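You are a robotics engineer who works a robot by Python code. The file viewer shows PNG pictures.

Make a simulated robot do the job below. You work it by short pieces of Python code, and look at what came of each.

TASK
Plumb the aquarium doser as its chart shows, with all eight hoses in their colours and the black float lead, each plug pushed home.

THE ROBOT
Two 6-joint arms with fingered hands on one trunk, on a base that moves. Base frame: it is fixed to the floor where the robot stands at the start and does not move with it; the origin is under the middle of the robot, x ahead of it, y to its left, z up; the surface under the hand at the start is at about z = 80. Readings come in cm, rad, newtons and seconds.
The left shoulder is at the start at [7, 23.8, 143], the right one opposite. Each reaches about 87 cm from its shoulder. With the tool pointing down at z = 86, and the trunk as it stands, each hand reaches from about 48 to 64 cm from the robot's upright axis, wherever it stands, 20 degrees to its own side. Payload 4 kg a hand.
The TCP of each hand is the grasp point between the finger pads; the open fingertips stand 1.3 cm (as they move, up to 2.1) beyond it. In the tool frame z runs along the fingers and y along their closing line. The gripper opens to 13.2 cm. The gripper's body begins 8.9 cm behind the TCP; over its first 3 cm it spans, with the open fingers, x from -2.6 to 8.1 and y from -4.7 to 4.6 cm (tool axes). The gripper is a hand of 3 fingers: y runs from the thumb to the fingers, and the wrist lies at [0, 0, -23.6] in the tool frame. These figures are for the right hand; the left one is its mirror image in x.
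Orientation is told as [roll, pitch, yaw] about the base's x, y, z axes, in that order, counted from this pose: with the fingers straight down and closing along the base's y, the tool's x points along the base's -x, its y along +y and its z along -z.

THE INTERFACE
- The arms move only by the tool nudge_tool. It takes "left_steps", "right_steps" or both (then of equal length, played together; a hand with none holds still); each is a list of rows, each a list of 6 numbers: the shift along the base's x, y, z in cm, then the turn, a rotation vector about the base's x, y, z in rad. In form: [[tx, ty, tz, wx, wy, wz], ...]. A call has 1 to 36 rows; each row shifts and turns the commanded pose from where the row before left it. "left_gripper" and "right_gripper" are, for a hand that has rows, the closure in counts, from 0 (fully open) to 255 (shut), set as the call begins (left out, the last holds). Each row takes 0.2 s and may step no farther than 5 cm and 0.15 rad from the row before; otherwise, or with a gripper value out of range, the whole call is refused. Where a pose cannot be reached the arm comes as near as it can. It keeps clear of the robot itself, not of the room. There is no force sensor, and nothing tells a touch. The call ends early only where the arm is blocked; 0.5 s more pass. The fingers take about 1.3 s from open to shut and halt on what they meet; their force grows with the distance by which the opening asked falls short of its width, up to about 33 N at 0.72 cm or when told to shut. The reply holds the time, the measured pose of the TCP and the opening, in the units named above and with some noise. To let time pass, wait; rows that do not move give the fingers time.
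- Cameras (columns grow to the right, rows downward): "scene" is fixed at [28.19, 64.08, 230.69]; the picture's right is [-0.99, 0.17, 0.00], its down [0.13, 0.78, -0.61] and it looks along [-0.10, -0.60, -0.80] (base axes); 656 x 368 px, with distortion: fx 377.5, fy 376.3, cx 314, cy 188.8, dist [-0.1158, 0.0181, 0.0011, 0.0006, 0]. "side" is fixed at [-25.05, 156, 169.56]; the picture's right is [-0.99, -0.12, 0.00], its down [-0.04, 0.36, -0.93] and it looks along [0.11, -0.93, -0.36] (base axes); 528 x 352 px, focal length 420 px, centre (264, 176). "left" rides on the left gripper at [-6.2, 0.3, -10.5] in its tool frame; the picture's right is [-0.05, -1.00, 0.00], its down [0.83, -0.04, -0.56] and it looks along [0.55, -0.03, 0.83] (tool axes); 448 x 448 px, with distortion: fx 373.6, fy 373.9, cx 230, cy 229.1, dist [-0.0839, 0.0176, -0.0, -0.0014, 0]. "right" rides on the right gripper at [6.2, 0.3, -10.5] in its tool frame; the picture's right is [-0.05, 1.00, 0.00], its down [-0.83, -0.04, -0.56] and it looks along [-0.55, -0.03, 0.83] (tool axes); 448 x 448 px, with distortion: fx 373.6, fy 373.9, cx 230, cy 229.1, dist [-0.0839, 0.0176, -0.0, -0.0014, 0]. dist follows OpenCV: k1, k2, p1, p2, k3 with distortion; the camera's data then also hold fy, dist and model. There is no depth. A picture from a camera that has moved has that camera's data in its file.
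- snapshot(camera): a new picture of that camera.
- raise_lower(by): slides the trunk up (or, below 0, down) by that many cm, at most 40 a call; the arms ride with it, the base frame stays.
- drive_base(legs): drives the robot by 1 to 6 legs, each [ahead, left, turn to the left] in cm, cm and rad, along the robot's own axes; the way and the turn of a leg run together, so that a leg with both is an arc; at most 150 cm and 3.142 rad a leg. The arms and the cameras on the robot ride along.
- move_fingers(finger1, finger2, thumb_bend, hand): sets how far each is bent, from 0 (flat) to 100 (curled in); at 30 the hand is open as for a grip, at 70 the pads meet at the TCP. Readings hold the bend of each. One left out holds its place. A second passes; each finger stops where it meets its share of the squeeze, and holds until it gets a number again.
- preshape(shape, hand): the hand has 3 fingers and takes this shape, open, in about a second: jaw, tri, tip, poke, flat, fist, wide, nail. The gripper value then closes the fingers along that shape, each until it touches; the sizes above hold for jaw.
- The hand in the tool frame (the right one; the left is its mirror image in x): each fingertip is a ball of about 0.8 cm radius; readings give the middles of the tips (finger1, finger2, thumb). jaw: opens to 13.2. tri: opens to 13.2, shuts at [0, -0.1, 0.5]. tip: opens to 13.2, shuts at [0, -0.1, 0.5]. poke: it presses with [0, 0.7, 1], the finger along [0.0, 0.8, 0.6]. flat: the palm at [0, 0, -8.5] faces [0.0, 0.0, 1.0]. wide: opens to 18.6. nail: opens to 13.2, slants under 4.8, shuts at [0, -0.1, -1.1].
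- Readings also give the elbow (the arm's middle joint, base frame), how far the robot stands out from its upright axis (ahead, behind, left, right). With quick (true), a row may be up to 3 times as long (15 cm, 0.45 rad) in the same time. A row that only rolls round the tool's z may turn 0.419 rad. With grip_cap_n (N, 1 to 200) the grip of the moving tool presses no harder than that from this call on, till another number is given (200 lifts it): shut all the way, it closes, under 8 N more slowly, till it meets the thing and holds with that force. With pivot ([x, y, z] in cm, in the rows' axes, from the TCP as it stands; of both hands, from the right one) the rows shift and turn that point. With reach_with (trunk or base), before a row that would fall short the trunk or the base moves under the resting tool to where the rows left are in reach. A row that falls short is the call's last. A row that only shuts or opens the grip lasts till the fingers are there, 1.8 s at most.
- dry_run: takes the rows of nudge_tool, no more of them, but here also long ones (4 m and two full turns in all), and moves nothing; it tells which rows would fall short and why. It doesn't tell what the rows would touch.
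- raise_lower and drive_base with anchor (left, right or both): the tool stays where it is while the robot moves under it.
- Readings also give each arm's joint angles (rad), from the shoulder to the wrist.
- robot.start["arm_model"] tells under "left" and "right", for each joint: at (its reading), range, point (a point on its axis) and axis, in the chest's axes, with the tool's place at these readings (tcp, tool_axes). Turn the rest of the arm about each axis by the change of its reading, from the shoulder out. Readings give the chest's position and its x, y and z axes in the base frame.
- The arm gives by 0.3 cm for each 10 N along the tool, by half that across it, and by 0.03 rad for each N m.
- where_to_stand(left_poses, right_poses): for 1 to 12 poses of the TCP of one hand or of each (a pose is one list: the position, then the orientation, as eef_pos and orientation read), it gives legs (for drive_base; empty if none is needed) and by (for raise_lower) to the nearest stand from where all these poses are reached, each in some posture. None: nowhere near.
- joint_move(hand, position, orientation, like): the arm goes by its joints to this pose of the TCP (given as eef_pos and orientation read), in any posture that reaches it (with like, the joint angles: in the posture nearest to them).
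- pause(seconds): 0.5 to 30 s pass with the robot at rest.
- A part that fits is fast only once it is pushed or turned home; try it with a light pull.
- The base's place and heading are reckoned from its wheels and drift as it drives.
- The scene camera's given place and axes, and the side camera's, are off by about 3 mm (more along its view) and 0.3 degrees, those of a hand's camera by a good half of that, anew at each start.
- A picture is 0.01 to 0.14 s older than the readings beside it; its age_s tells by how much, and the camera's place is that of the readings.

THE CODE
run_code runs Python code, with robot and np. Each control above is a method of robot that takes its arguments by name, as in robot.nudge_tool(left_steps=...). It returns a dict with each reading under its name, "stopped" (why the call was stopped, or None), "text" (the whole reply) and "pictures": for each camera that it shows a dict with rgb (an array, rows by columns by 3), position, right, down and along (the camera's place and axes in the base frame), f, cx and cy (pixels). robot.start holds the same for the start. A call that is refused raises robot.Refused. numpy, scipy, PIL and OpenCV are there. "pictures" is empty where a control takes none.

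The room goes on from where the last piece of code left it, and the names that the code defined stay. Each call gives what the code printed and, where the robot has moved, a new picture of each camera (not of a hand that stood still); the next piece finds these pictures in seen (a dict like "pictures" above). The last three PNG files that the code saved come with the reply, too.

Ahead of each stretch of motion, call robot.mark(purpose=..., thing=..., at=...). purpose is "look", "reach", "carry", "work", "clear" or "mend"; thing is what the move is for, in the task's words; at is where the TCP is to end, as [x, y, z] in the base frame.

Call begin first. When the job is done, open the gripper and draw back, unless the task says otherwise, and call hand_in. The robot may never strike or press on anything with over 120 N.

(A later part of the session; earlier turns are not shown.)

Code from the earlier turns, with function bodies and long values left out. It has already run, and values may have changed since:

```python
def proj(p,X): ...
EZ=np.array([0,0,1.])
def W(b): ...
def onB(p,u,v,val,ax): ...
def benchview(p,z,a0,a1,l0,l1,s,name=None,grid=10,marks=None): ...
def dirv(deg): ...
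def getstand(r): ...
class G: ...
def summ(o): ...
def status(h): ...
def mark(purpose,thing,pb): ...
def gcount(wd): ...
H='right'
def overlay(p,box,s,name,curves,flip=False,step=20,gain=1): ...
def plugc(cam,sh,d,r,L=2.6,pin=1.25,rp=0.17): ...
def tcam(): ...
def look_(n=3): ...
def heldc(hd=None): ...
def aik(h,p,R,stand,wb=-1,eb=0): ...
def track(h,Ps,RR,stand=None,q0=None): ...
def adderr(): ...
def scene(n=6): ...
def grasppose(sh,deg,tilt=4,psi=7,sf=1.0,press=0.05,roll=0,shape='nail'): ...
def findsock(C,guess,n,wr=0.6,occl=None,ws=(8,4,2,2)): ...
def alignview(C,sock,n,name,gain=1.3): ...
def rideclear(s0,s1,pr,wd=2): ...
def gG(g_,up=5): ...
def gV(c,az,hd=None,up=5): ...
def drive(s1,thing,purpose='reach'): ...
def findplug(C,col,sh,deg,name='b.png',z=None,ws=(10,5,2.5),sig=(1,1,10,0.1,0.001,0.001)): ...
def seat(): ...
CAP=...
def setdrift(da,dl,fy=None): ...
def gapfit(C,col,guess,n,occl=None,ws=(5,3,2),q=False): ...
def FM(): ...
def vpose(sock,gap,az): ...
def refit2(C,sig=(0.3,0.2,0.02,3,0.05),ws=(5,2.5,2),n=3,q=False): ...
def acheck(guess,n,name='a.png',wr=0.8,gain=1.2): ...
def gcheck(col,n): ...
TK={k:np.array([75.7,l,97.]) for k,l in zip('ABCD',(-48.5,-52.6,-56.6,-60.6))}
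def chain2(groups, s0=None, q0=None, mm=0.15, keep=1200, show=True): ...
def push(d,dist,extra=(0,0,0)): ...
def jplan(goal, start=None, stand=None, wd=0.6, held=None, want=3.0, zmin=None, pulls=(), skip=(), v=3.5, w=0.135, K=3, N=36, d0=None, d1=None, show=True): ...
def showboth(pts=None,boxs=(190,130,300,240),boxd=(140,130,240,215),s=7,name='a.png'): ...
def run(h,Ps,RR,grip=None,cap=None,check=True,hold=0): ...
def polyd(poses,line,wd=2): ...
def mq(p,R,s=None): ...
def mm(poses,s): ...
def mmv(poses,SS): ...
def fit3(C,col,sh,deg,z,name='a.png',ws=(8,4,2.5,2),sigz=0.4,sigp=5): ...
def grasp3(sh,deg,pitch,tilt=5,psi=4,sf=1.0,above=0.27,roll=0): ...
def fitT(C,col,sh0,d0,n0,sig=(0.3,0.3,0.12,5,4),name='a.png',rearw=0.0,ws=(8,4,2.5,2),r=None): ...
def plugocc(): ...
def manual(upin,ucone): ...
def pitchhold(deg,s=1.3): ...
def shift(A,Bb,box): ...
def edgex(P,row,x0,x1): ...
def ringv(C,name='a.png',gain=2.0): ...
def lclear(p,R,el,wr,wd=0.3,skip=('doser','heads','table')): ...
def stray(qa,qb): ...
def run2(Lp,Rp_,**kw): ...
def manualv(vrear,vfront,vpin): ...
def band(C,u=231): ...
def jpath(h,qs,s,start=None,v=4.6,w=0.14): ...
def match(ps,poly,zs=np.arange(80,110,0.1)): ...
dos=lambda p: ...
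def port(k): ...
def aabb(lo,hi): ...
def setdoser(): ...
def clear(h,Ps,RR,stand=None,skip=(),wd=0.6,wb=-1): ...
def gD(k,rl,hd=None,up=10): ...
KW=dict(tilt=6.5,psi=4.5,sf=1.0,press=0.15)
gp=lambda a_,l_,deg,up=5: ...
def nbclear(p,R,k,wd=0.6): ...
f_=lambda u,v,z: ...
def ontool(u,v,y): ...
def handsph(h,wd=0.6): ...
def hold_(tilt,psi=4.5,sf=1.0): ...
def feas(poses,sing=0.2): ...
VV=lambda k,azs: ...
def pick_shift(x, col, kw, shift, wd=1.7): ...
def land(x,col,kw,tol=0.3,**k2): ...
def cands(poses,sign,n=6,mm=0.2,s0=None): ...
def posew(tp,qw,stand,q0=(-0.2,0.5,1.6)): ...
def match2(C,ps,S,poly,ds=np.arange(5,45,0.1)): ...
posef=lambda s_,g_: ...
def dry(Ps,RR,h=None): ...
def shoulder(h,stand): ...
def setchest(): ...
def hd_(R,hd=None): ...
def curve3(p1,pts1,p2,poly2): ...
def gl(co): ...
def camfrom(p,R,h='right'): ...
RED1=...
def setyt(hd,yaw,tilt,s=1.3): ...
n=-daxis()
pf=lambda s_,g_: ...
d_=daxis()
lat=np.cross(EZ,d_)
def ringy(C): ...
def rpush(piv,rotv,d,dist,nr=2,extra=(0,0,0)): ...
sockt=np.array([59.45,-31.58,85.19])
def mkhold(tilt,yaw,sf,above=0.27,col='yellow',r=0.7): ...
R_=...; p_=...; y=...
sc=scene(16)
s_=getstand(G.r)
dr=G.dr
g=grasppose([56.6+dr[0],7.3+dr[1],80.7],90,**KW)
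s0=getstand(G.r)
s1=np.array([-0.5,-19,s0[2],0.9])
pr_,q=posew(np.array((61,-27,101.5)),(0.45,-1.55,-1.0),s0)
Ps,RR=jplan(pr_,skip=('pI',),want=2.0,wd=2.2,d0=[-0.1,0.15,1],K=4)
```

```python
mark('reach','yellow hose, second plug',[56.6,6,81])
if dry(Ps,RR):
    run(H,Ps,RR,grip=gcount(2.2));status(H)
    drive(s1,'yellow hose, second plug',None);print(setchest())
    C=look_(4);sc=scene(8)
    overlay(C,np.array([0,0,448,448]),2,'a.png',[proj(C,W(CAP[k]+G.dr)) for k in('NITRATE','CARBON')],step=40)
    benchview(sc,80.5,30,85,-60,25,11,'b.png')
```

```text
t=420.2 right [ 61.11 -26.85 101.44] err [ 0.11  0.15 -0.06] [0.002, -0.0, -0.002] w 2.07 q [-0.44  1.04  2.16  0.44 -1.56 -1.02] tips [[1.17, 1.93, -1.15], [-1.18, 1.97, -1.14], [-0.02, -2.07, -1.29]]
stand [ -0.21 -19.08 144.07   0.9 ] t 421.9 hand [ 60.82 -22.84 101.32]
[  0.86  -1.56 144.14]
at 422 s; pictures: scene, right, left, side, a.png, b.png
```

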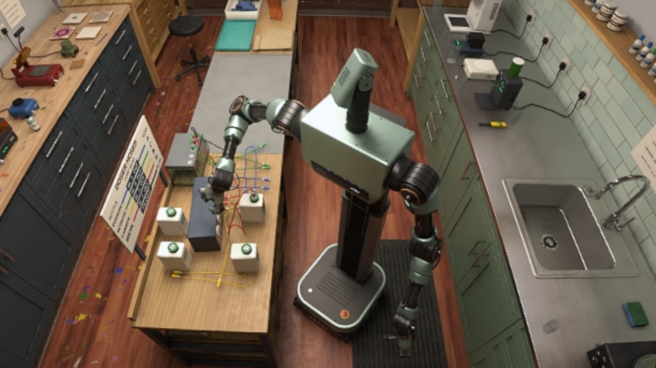

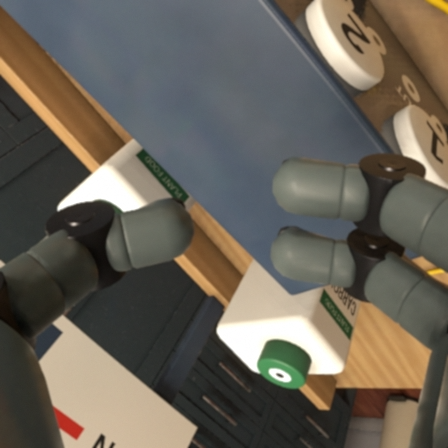

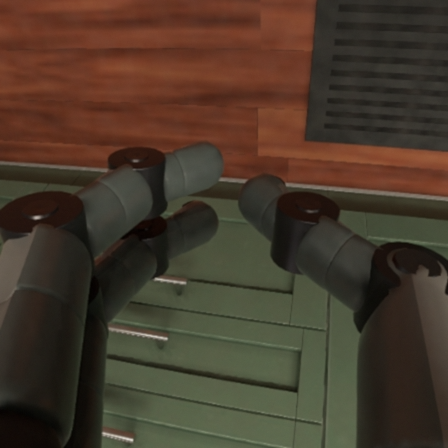

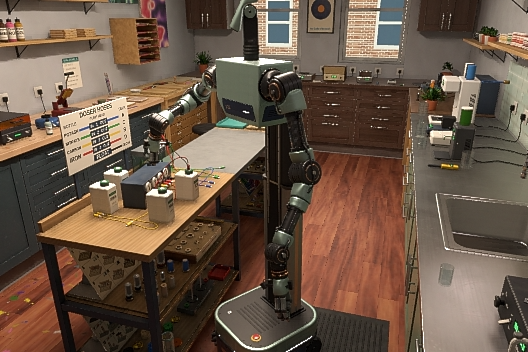

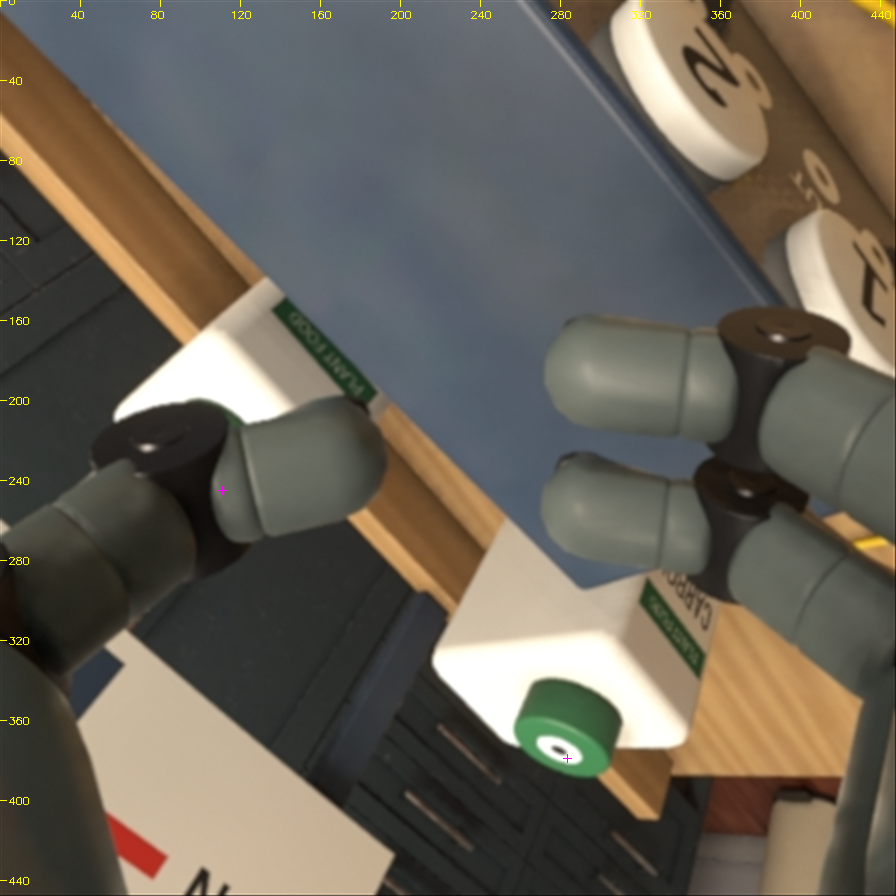

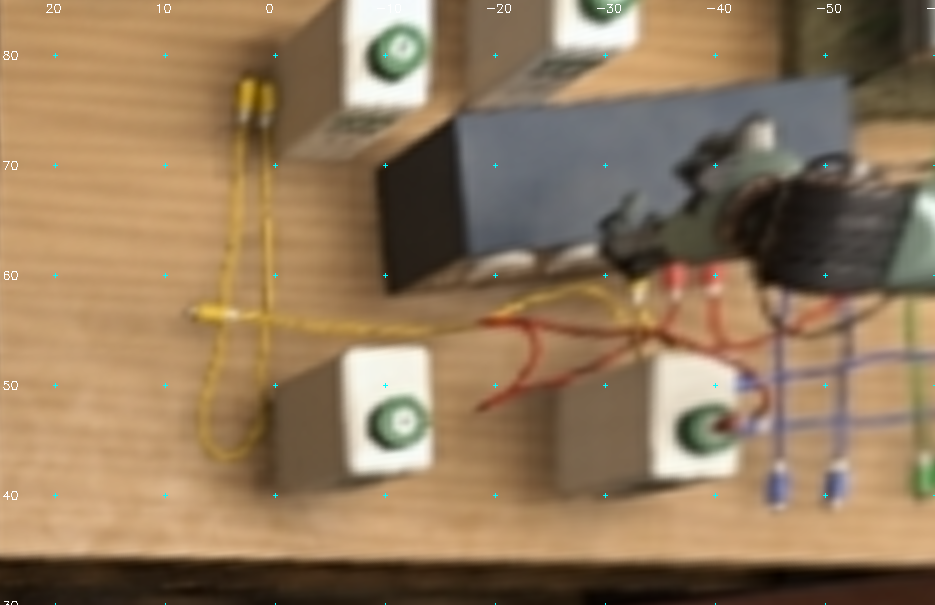

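```python
c=onB(C,279.5,374.5,96.3,2);print(c-CAP['CARBON']);setdrift(*(c-CAP['CARBON'])[:2])
sh=np.array([56.6,7.1,80.75])+G.dr;deg=87
g=grasppose(sh,deg,**KW);pre=(g[0]+dirv(deg)*2.0+EZ*3.0,g[1])
Ps,RR=jplan(pre,want=2.5,wd=2.2,d1=[0,0.3,-1],K=4,skip=('pI',));print(polyd(list(zip(Ps,RR)),RED1+G.dr,2.2))
if dry(Ps,RR) and G.pm>0.08 and G.pc>1.0:
    run(H,Ps,RR);status(H);adderr();C=look_(4);G.C=C
    overlay(C,np.array([0,0,448,448]),2,'a.png',plugc(C,W(sh),W(dirv(deg)),0.7),step=40)
```

```text
[-0.21 -2.04  0.  ]
rows 12 minmargin 0.38@0 maxstep 0.19 endq [ 0.36  0.12  1.04  0.19 -1.31 -2.35] elbowz 114 {'FL': (2.5, 8, 8), 'table': (3.0, 11, 0), 'doser': (3.04, 3, 0)} rot 50 of 49 
   [[61, -21, 101], [61, -18, 100], [61, -15, 99], [61, -12, 97], [61, -9, 96], [61, -7, 94], [61, -4, 93], [60, -1, 91], [58, 1, 89], [57, 3, 87], [56, 5, 84], [56, 5, 83]]
[ 5.5  6.   6.7  6.9  7.9  9.6 10.8 10.9 10.9 11.2 11.5 11.7]
t=425.4 right [56.49  4.95 82.88] err [ 0.06 -0.08  0.04] [0.001, -0.002, -0.007] w 2.07 q [ 0.35  0.13  1.04  0.19 -1.31 -2.34] tips [[1.17, 1.93, -1.15], [-1.18, 1.97, -1.14], [-0.02, -2.07, -1.29]]
at 425 s; pictures: scene, right, side, a.png
```

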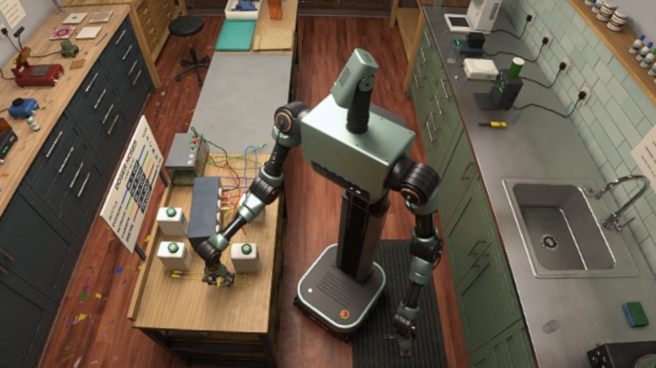

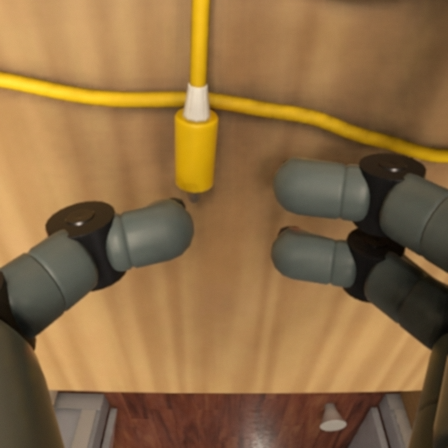

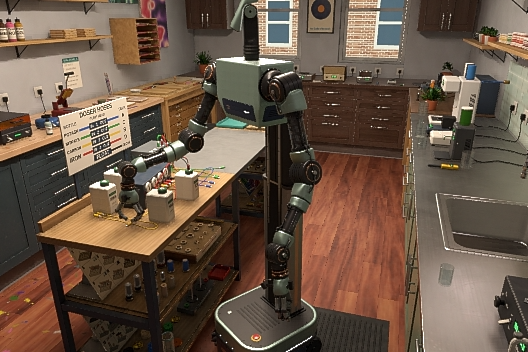

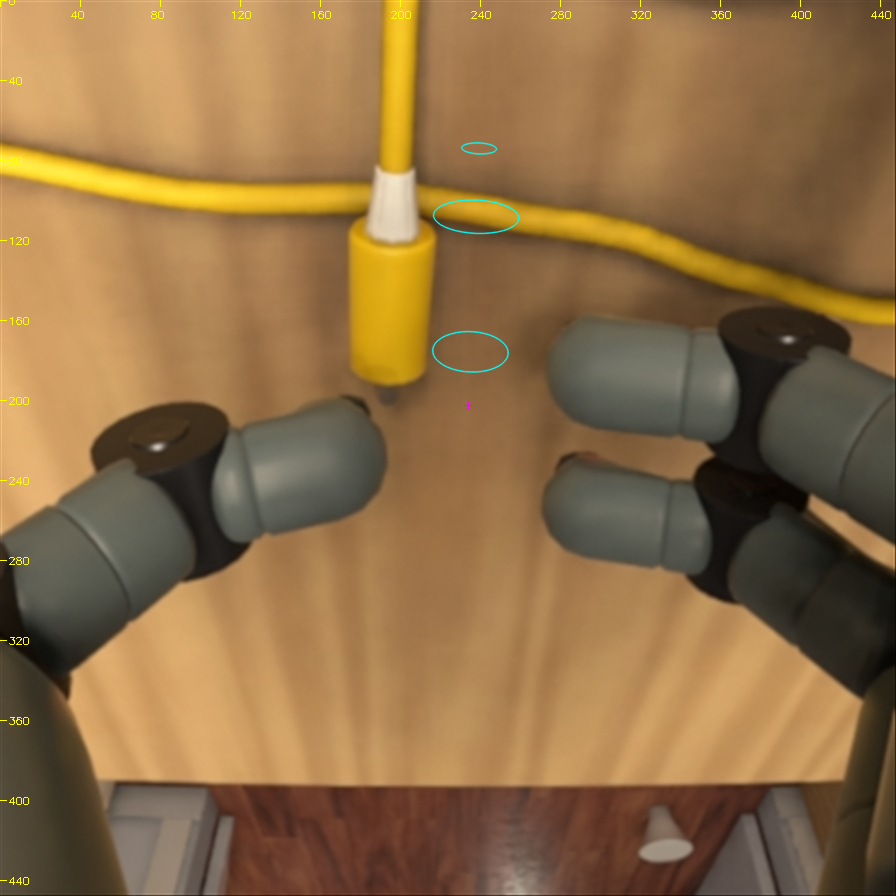

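```python
g0=onB(C,194,181,80.72,2);print(g0)
x=findplug(C,'yellow',g0,86,name=None,ws=(8,4,2.5))
d=dirv(x[2]);lt=np.cross(EZ,d)
for px in [(100,97),(150,99),(240,104),(290,112),(330,122)]:
    P_=onB(C,*px,80.27,2)-[x[0],x[1],80.27];print(px,'s %.2f lat %.2f'%(-P_@d,P_@lt))
g=grasppose([x[0],x[1],x[5]],x[2],**KW)
Ps=np.array([g[0]+d*2.0+EZ*2.0+lt*0.3,g[0]+d*2.0+EZ*1.0,g[0]+d*1.9+EZ*0.35,g[0]+d*1.2+EZ*0.25,g[0]+d*0.4+EZ*0.25,g[0]-d*0.25+EZ*0.25,g[0]+EZ*0.3]);RR=np.array([g[1]]*7)
print(summ(track(H,Ps,RR)))
run(H,Ps,RR,grip=gcount(2.0));status(H);adderr()
C=look_(4);G.C=C;x=findplug(C,'yellow',x,x[2],name='a.png',ws=(12,6,3))
```

```text
[57.94  5.29 80.72]
plug [57.94  5.32 83.67  0.7   2.64 80.69] rms 0.32 38
(100, 97) s 2.85 lat -3.28
(150, 99) s 2.90 lat -1.59
(240, 104) s 2.97 lat 1.45
(290, 112) s 2.85 lat 3.19
(330, 122) s 2.62 lat 4.67
rows 7 minmargin 0.19@2 maxstep 0.12 endq [ 0.38  0.15  0.91  0.22 -1.2  -2.33] elbowz 115
t=427.2 right [57.73  3.21 80.33] err [ 0.01 -0.13  0.21] [-0.001, 0.001, 0.003] w 2.07 q [ 0.37  0.16  0.93  0.23 -1.22 -2.33] tips [[1.25, 1.81, -1.11], [-1.15, 1.84, -1.05], [-0.04, -1.86, -1.19]]
plug [57.8   5.17 83.05  0.71  2.64 80.69] rms 0.38 38
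at 427 s; pictures: scene, right, side, a.png
```

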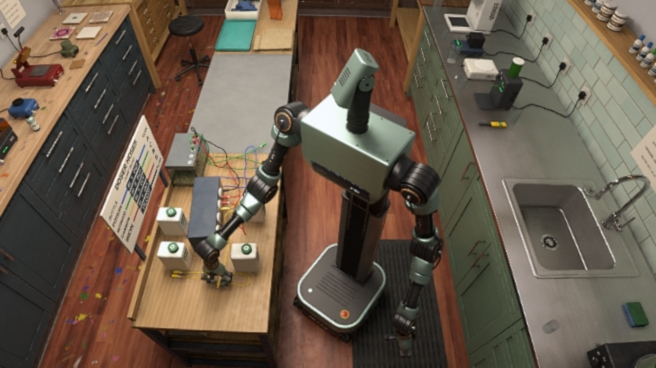

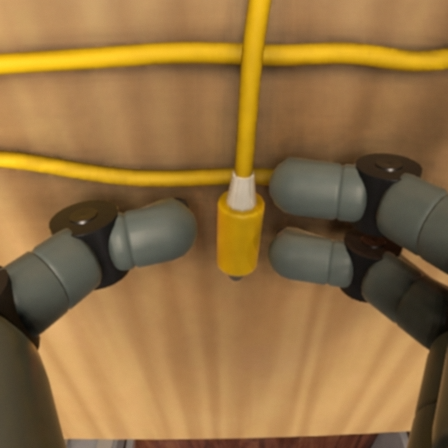

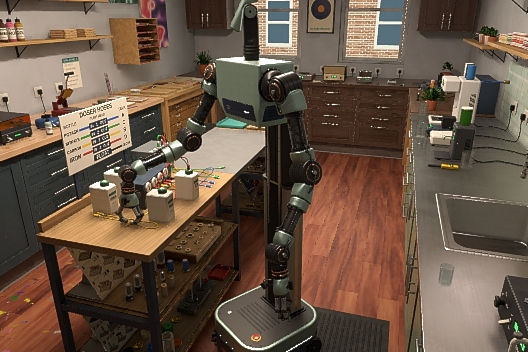

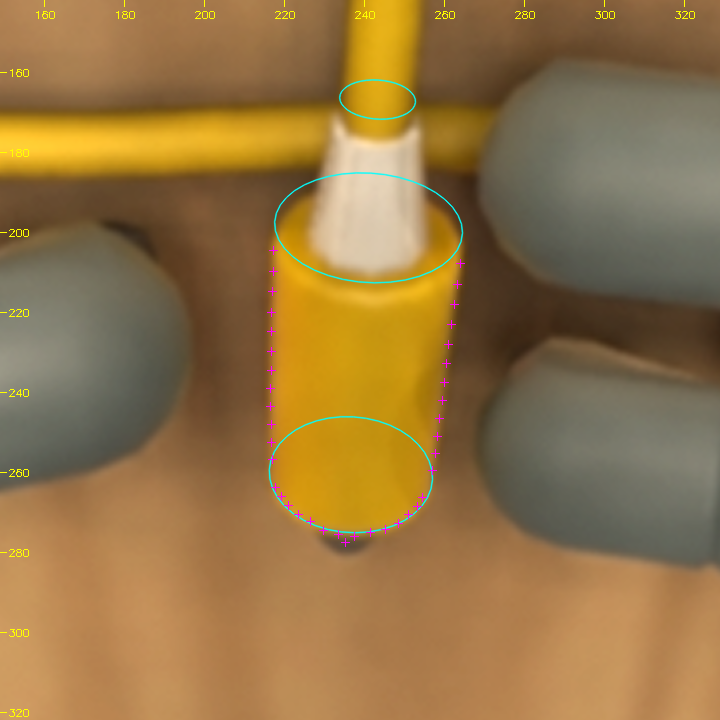

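```python
g=grasppose([x[0],x[1],x[5]],x[2],**KW);G.off=np.array([0.03,-0.08,0.03]);g=grasppose([x[0],x[1],x[5]],x[2],**KW);d=dirv(x[2])
mark('mend','yellow hose, second plug',g[0])
Ps=np.array([g[0]+d*0.3+EZ*0.75,g[0]+d*1.5+EZ*0.7,g[0]+d*1.6-EZ*0.05,g[0]+d*1.2-EZ*0.1,g[0]+d*0.5-EZ*0.1,g[0]-d*0.3-EZ*0.1,g[0]-d*0.2]);RR=np.array([g[1]]*7)
run(H,Ps,RR);status(H)
C=look_(4);G.C=C;x=findplug(C,'yellow',x,x[2],name='a.png',ws=(12,6,3))
```

```text
t=428.8 right [57.57  2.99 79.87] err [ 0.03 -0.04  0.06] [-0.0, 0.004, -0.003] w 2.07 q [ 0.37  0.16  0.92  0.23 -1.2  -2.32] tips [[1.25, 1.81, -1.11], [-1.15, 1.84, -1.05], [-0.04, -1.86, -1.19]]
plug [57.81  5.28 83.36  0.72  2.64 80.69] rms 0.48 38
at 429 s; pictures: scene, right, side, a.png
```

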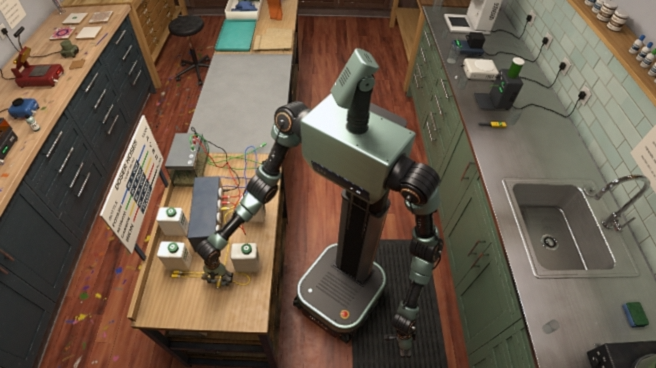

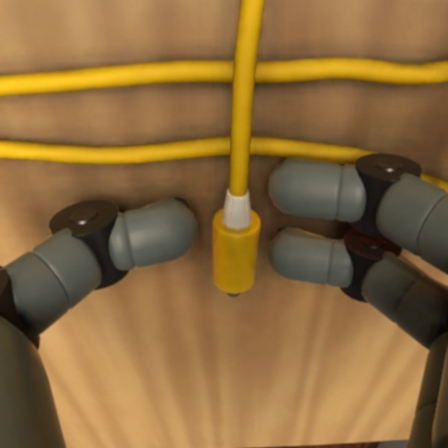

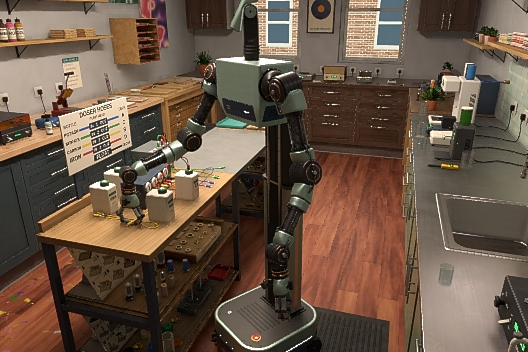

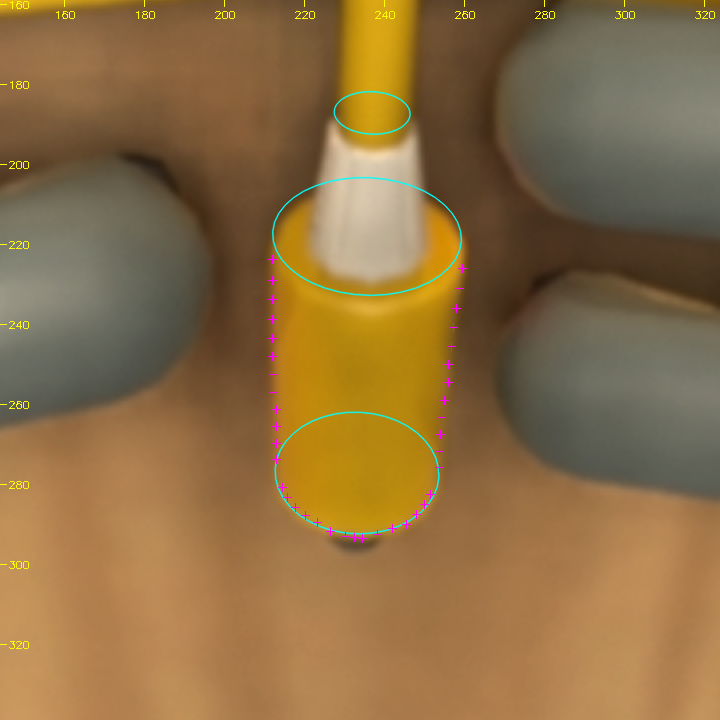

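```python
mark('reach','yellow hose, second plug',g[0])
ok=land(x,'yellow',dict(KW,tilt=3.5));print(ok)
if ok:
    refit2(G.Ch);C=look_(4);overlay(C,np.array([150,130,310,320]),5,'b.png',heldc(),step=20,gain=1.2)
```

```text
t=429.6 right [57.4   3.3  79.74] err [-0.18  0.01  0.02] [0.0, 0.006, -0.0] w 2.08 q [ 0.41  0.14  0.86  0.17 -1.23 -2.31] tips [[1.25, 1.81, -1.11], [-1.15, 1.84, -1.05], [-0.04, -1.86, -1.19]]
plug [57.94  5.17 82.72  0.71  2.64 80.69] rms 0.38 38
z 79.74 target 79.74581592705611
t=430.7 right [57.62  3.17 79.8 ] err [ 0.04 -0.11  0.08] [-0.001, 0.007, -0.001] w 0.87 q [ 0.41  0.14  0.85  0.17 -1.22 -2.31] tips [[1.21, 1.01, -1.09], [-1.16, 1.09, -1.05], [-0.08, -1.49, -1.23]]
t=431.9 right [57.56  3.23 82.83] err [-0.02 -0.05  0.11] [0.002, 0.003, -0.001] w 0.52 q [ 0.37  0.15  1.02  0.18 -1.34 -2.29] tips [[1.2, 0.9, -1.12], [-1.19, 1.06, -1.16], [0.02, -1.21, -1.27]]
pick z 79.77290796352806
hold [ 0.04  0.04 -0.    0.1  -0.09] rms 0.62 n 21 sh [-2.08 -0.23 -0.79] d [-0.99 -0.09  0.06]
tips s [3.38 1.02 2.03] above [0.13 0.32 0.35] yaw 5.0 tilt 3.6
True
refit2 [ 0.1  -0.01 -0.   -0.64] dpitch -3.2 res -0.34 sh [-2.16 -0.25 -0.7 ]
tips s [3.48 1.14 2.13] above [0.02 0.34 0.32] yaw 5.7 tilt 6.8
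at 432 s; pictures: scene, right, side, a.png, b.png
```

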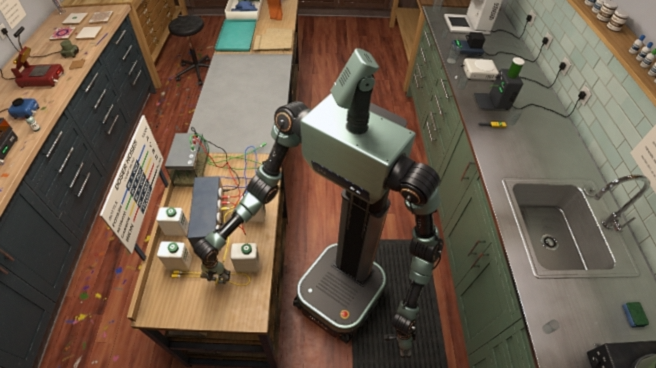

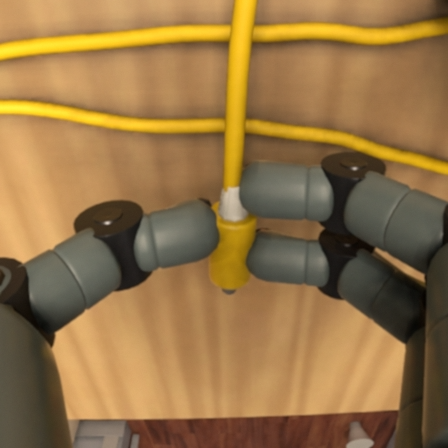

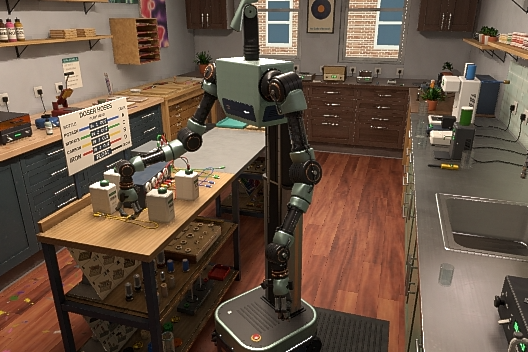

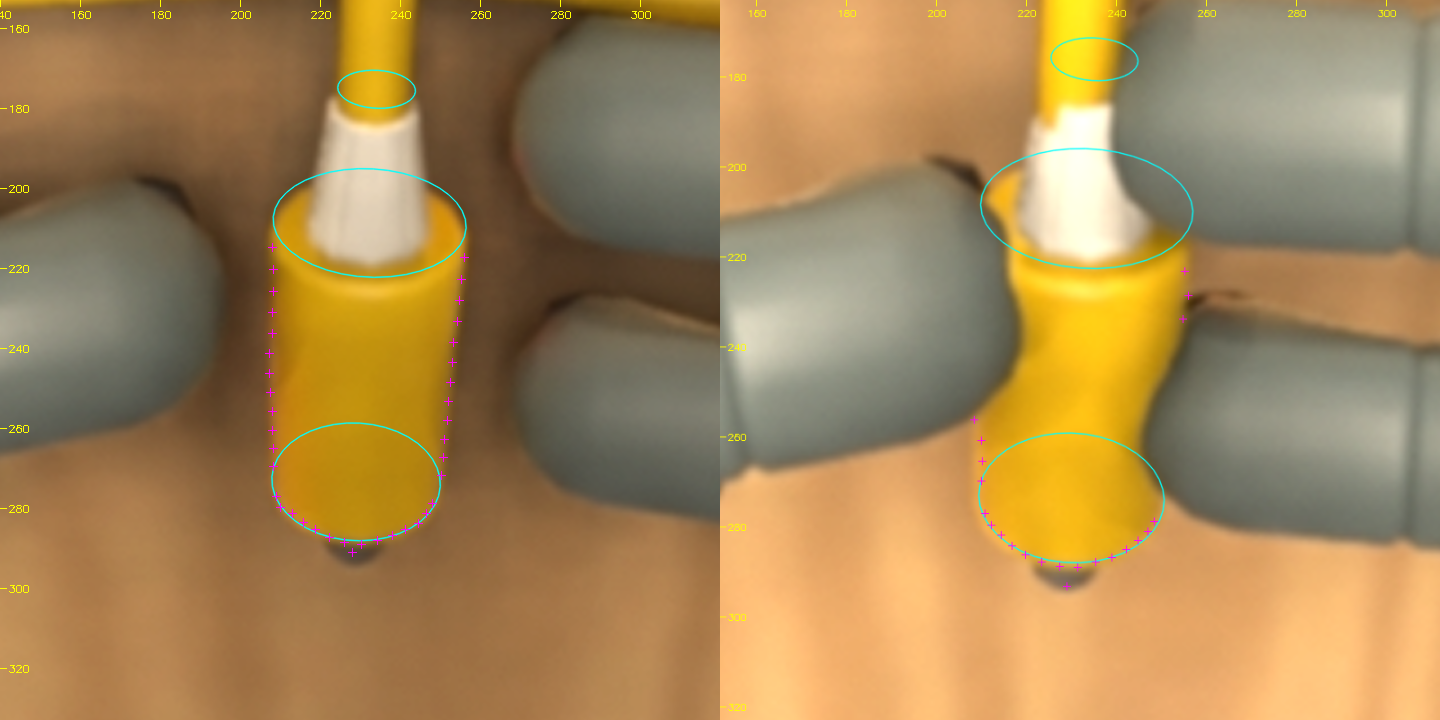

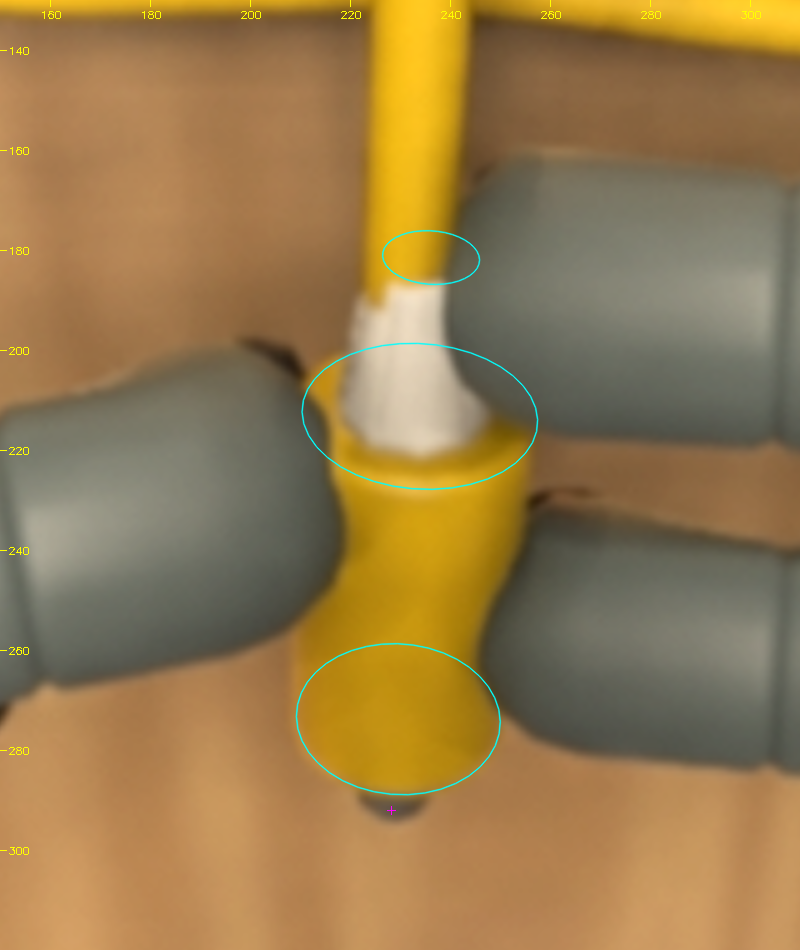

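```python
def along(hd,z):
    c=tcam()['position'];k=(z-c[2])/(hd['sh'][2]-c[2]);return dict(hd,sh=c+(hd['sh']-c)*k)
G.hold=along(G.hold,-0.77);seat()
s_=getstand(G.r);print(s_,G.dr)
for az in (135,142,150,158):
    a=vpose(TK['B']+G.dr,-1,az);b=vpose(TK['B']+G.dr+[-0.7,1.5,0],2.2,az);print(az,np.round([aik(H,*x,s_,-1)[1] for x in (a,b)],2),np.round(aik(H,*a,s_,-1)[0],2),clear(H,[a[0]],[a[1]]))
def nbv(p,R,c,wd=0.6):
    L=handsph(H,wd);Cc=p+L[:,:3]@R.T;o=9
    for h_,r_ in [(0.3,.69),(1,.69),(1.7,.69),(2.3,.69),(3.2,.4),(4,.3),(5,.3),(6,.3)]: o=min(o,(np.linalg.norm(Cc-(np.array(c)+EZ*h_),axis=1)-L[:,3]-r_).min())
    return round(float(o),2)
for az in (135,142,150,158,165): print(az,nbv(*vpose(TK['B']+G.dr,-1,az),TK['C']+G.dr),nbv(*vpose(TK['B']+G.dr,-1,az),TK['C']+G.dr,1.9))
```

```text
tips s [3.41 1.07 2.06] above [-0.05  0.27  0.25] yaw 5.7 tilt 6.8
[ -0.21 -19.1  144.01   0.9 ] [-0.21 -2.04  0.  ]
135 [0.45 0.44] [-0.47  0.84  1.21 -0.6  -1.33 -2.56] {'tank': (0.2, 0, 1), 'pC': (0.6, 0, 4), 'rD': (0.7, 0, 5), 'pD': (1.8, 0, 4), 'heads': (3.22, 0, 29), 'doser': (1.87, 0, 48)}
142 [0.52 0.47] [-0.57  0.87  1.25 -0.65 -1.26 -2.48] {'tank': (0.2, 0, 1), 'pC': (0.3, 0, 5), 'rD': (0.6, 0, 5), 'pD': (1.5, 0, 5), 'heads': (3.71, 0, 29), 'doser': (2.06, 0, 48)}
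150 [0.49 0.35] [-0.67  0.89  1.28 -0.74 -1.17 -2.38] {'pC': (-0.1, 0, 5), 'tank': (0.2, 0, 1), 'rD': (0.6, 0, 7), 'pD': (0.8, 0, 9), 'doser': (2.79, 0, 48)}
158 [0.4  0.25] [-0.75  0.92  1.28 -0.86 -1.09 -2.26] {'pC': (-0.7, 0, 7), 'pD': (-0.0, 0, 9), 'tank': (0.2, 0, 1), 'rD': (0.6, 0, 7), 'doser': (3.66, 0, 28)}
135 2.01 1.75
142 1.76 1.53
150 1.41 1.22
158 0.93 0.81
165 0.51 0.44
at 432 s; pictures: none, as the robot has not moved
```

```python
AZ=142;gB=vpose(TK['B']+G.dr+[-0.6,1.0,0],2.0,AZ)
Ps,RR=jplan(gB,want=3.0,held=G.hold,d0=[0,0,1],d1=[0.5,-0.6,-0.4],K=4,pulls=[(0.3,np.array([60,-2,99.]),0.4),(0.6,np.array([66,-25,104.]),0.4)],v=3.8)
print(polyd(list(zip(Ps,RR)),RED1+G.dr,0.6))
if dry(Ps,RR) and G.pm>0.08 and G.pc>0.8:
    mark('carry','yellow hose to tank B',gB[0]);run(H,Ps,RR);status(H);adderr();C=look_(5)
    overlay(C,np.array([0,0,448,448]),2,'a.png',[proj(C,W(TK[k]+G.dr)) for k in 'ABC']+heldc(),step=40)
    sc=scene(8);benchview(sc,80.5,30,95,-85,15,9,'b.png')
```

```text
rows 21 minmargin 0.10@7 maxstep 0.17 endq [-0.69  0.97  1.42 -0.52 -1.37 -2.48] elbowz 113 {'pC': (1.3, 20, 5), 'pD': (2.5, 20, 5), 'tank': (3.2, 20, 1), 'FL': (3.2, 2, 8), 'rD': (3.6, 20, 5)} rot 109 of 102 
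   [[58, 3, 85], [58, 2, 92], [60, -2, 98], [62, -8, 101], [64, -15, 103], [66, -22, 104], [66, -30, 104], [67, -37, 104], [69, -44, 104], [73, -50, 104], [76, -54, 102]]
[12.  14.3 15.2 14.2 13.2 12.5 12.  11.1 10.2  9.6  9.8 10.2  9.4  9.1  7.5  6.2  5.7  6.2  7.7 10.1 11.4]
t=437.1 right [ 75.41 -54.33 102.15] err [-0.25 -0.09  0.24] [-0.001, 0.004, -0.008] w 0.53 q [-0.69  0.99  1.43 -0.5  -1.38 -2.48] tips [[1.2, 0.9, -1.12], [-1.19, 1.06, -1.16], [0.02, -1.21, -1.27]]
at 437 s; pictures: scene, right, side, a.png, b.png
```

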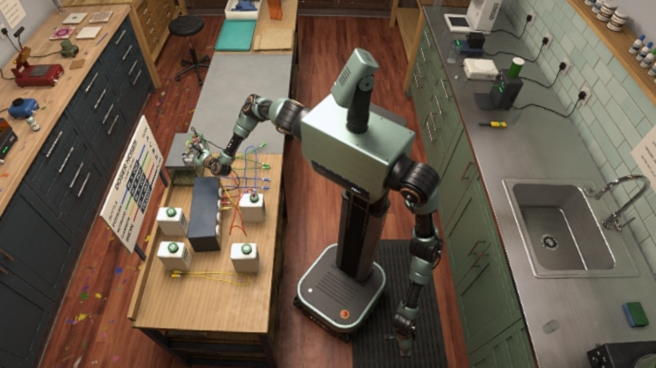

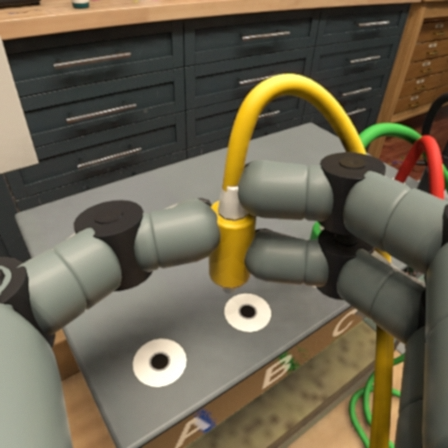

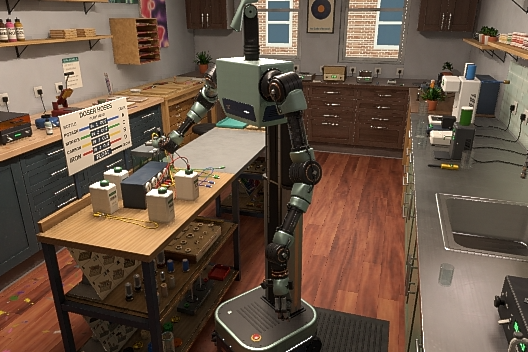

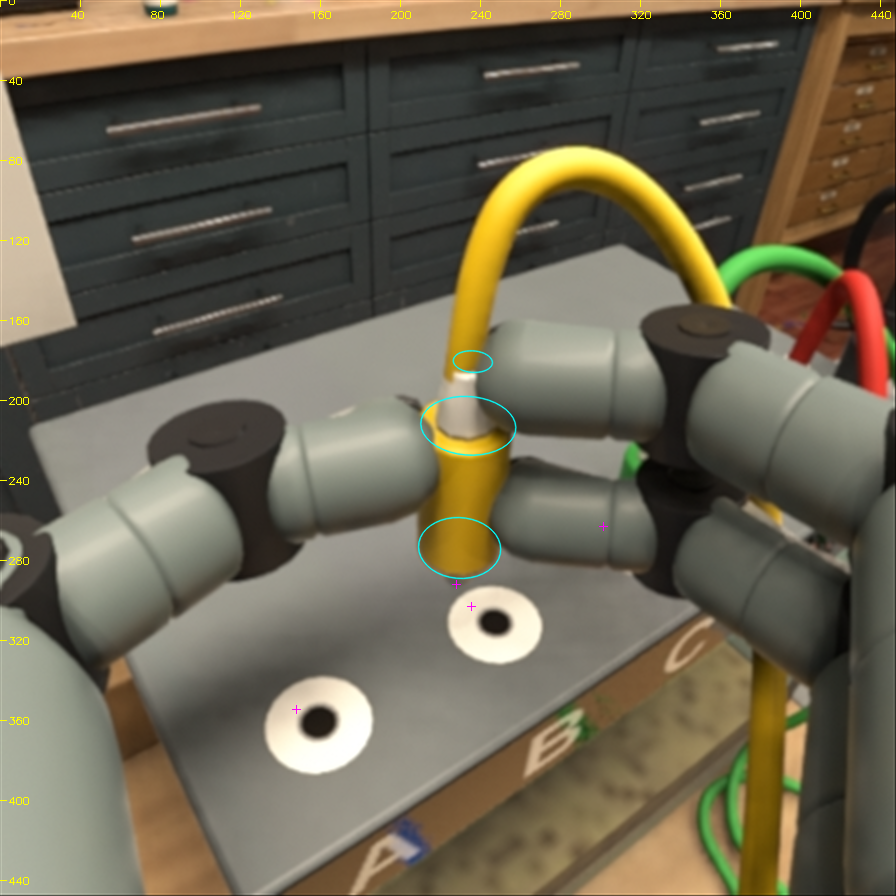

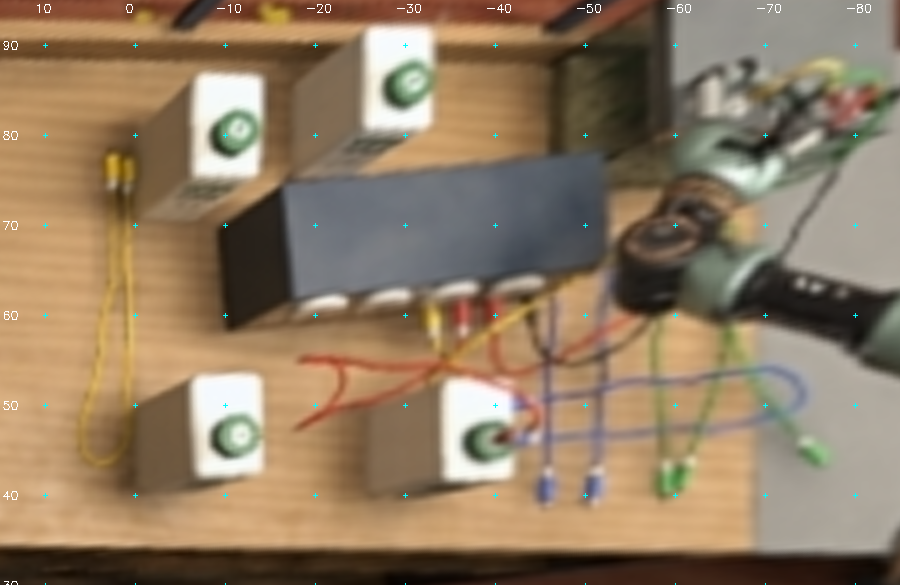

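```python
g=onB(C,247,311,97.05,2);print(g,onB(C,159.5,361,97.05,2))
h0=dict(G.hold);C,s=acheck(g,EZ);print(s)
```

```text
[ 74.86 -54.75  97.05] [ 74.99 -50.75  97.05]
refit2 [-0.07 -0.02 -0.    0.22] dpitch 0.2 res -0.00 sh [-2.02 -0.25 -0.78]
tips s [3.33 0.99 1.98] above [-0.04  0.27  0.25] yaw 5.5 tilt 6.6
ring [ 74.84 -54.75  97.05   0.97] by radius [ 74.92 -54.82  96.91] res 0.06 n 45
gap 2.17 miss [-0.07  1.18  0.  ]
[ 74.9  -54.81  96.94]
at 437 s; pictures: a.png
```

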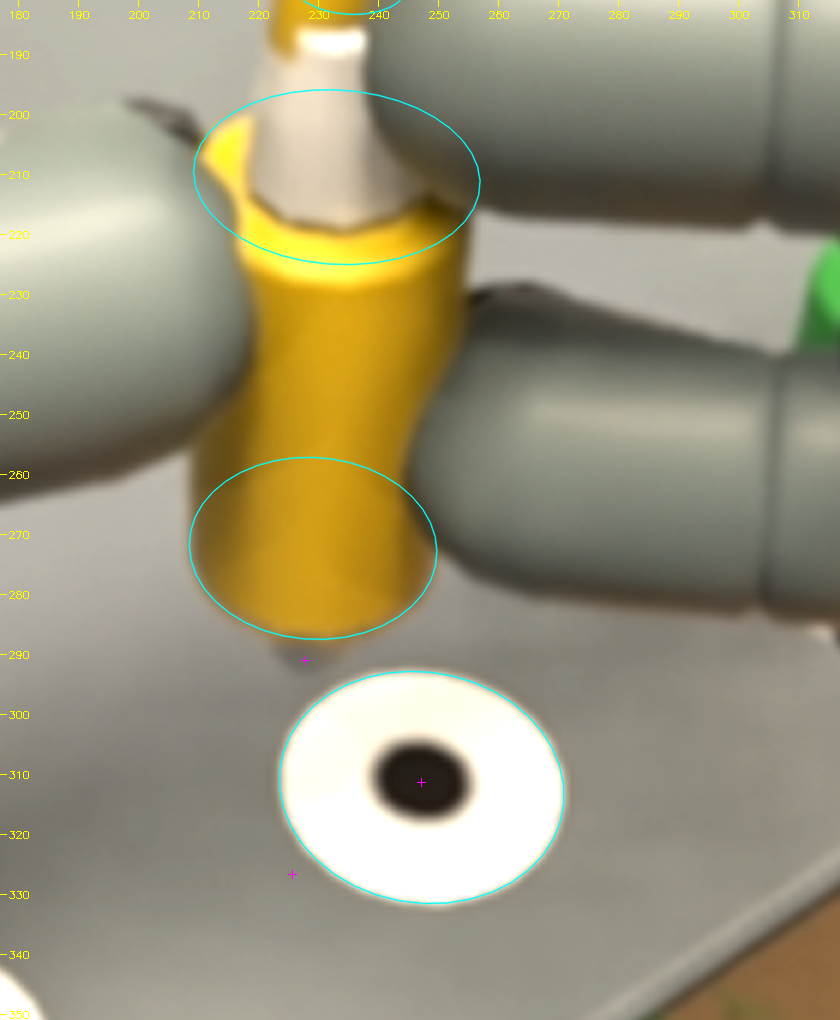

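```python
sock=np.array([74.88,-54.79,96.98]);pf=lambda s_,g_:vpose(s_,g_,AZ)
g1=pf(sock,0.5);p_,R_=G.cmd[H]
Ps=np.array([p_+(g1[0]-p_)*[0.6,0.6,0.35],p_+(g1[0]-p_)*[0.95,0.95,0.75],g1[0]]);run(H,Ps,np.array([g1[1]]*3));status(H);adderr()
C,s=acheck(sock,EZ);print(s)
```

```text
t=438.1 right [ 75.51 -55.42 100.31] err [-0.17 -0.02  0.02] [-0.002, 0.004, -0.0] w 0.53 q [-0.65  0.92  1.34 -0.58 -1.31 -2.46] tips [[1.2, 0.9, -1.12], [-1.19, 1.06, -1.16], [0.02, -1.21, -1.27]]
refit2 [ 0.04 -0.01 -0.   -0.68] dpitch 1.1 res 0.05 sh [-2.05 -0.27 -0.81]
tips s [3.37 1.03 1.99] above [-0.01  0.26  0.26] yaw 6.1 tilt 5.5
ring [ 74.9  -54.77  96.98   0.98] by radius [ 74.88 -54.75  97.01] res 0.04 n 32
gap 0.43 miss [-0.06  0.03  0.  ]
[ 74.89 -54.75  97.01]
at 438 s; pictures: scene, right, side, a.png
```

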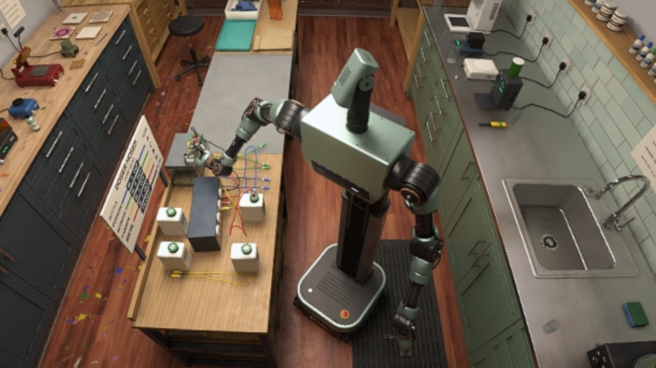

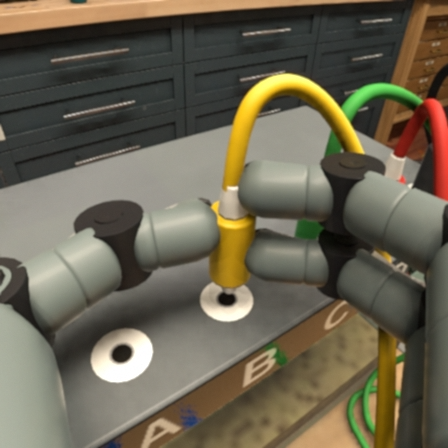

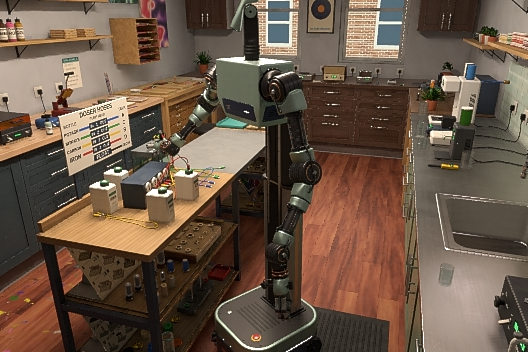

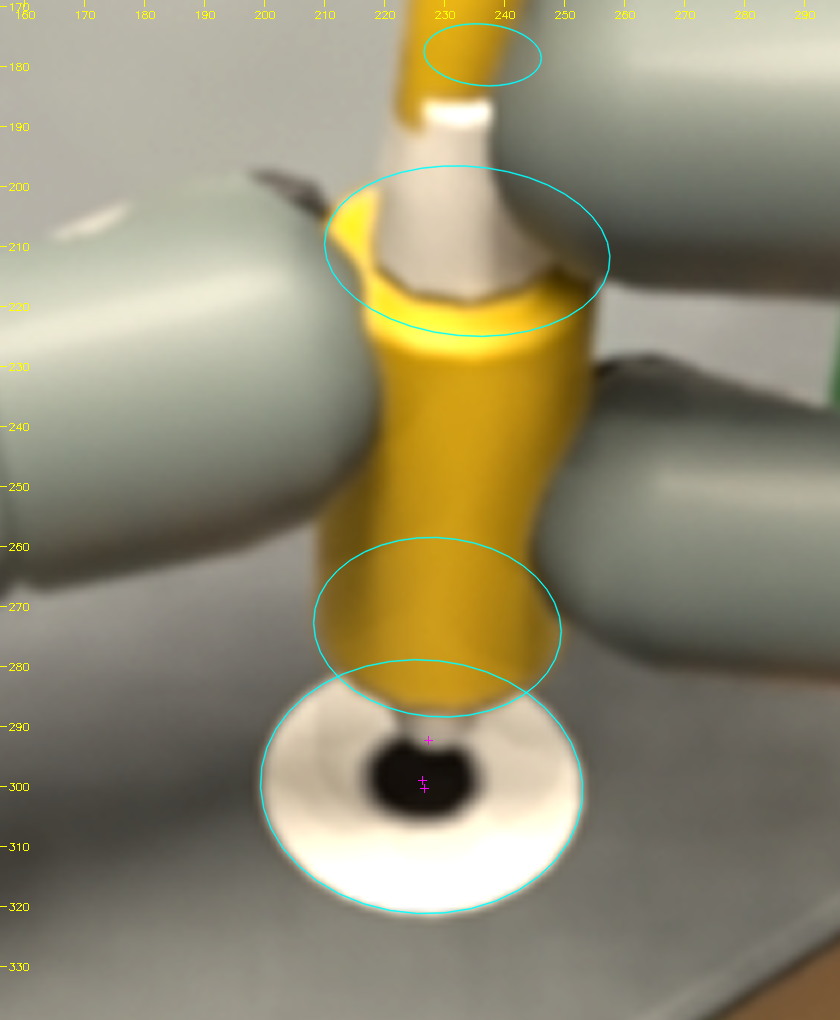

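```python
G.hold=setyt(G.hold,6.1,6.3);manual(228.5,232.3);sock=s.copy()
def rf(C,sy=0.3): refit2(C,sig=(0.3,0.1,0.02,sy,0.05),ws=(4,2))
def enter(pf,sock,n,gs=(0.25,0.0,-0.3,-0.6)):
    pp=[pf(sock,g_) for g_ in gs];h0=G.hold['sh'].copy()
    run(H,np.array([a for a,b in pp]),np.array([b for a,b in pp]));status(H)
    C=look_(8);rf(C);s,E=findsock(C,sock,n,wr=0.8,occl=plugocc(),ws=(8,4,2,2));alignview(C,s,n,'b.png')
    hd=G.hold;p,R=G.cmd[H];tip=p+G.off+R@(hd['sh']+hd['d']*hd['pin']);gap=(tip-s)@n;miss=tip-s-n*gap
    print('slip',G.hold['sh']-h0,'lag %.2f'%(-(s-sock)@n));return C,s,gap,miss
mark('work','yellow hose plug into tank B',pf(sock,-1)[0])
C,s,gap,miss=enter(pf,sock,EZ)
if gap<-0.2 and np.linalg.norm(miss)<0.15:
    push(-EZ,1+gap+0.3,-miss*0.5);C,x,y=gcheck('yellow',EZ)
```

```text
manual [0.01 0.03]
tips s [3.34 0.99 2.03] above [-0.04  0.27  0.25] yaw 4.3 tilt 6.3
t=439.2 right [ 75.52 -55.55  99.55] err [-0.17 -0.15  0.29] [-0.0, 0.002, -0.001] w 0.48 q [-0.61  0.89  1.29 -0.63 -1.28 -2.44] tips [[1.2, 0.9, -1.12], [-1.19, 1.06, -1.16], [0.02, -1.21, -1.27]]
refit2 [-0.03  0.04 -0.   -0.09] dpitch -0.1 res -0.00 sh [-2.02 -0.22 -0.79]
tips s [3.31 0.96 2.  ] above [-0.04  0.27  0.25] yaw 4.4 tilt 6.4
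ring [ 74.74 -54.67  97.01   0.96] by radius [ 74.89 -54.8   96.79] res 0.04 n 30
gap -0.39 miss [ 0.01 -0.01  0.  ]
slip [ 0.03  0.04 -0.  ] lag 0.17
t=440.1 right [ 75.5  -55.49  98.85] err [-0.18 -0.1   0.49] [-0.001, 0.002, 0.0] w 0.48 q [-0.57  0.86  1.25 -0.67 -1.25 -2.45] tips [[1.2, 0.9, -1.12], [-1.23, 1.1, -1.0], [0.02, -1.21, -1.27]]
refit2 [-0.01 -0.   -0.   -0.25] dpitch 1.0 res 0.02 sh [-2.01 -0.22 -0.82]
tips s [3.3  0.89 1.97] above [-0.01  0.1   0.26] yaw 4.6 tilt 5.4
ring [ 74.91 -54.83  96.46   0.99] gap -0.006 lat 0.005 r 0.683 yaw 0.0 rms 0.19
at 440 s; pictures: scene, right, side, b.png, a.png
```

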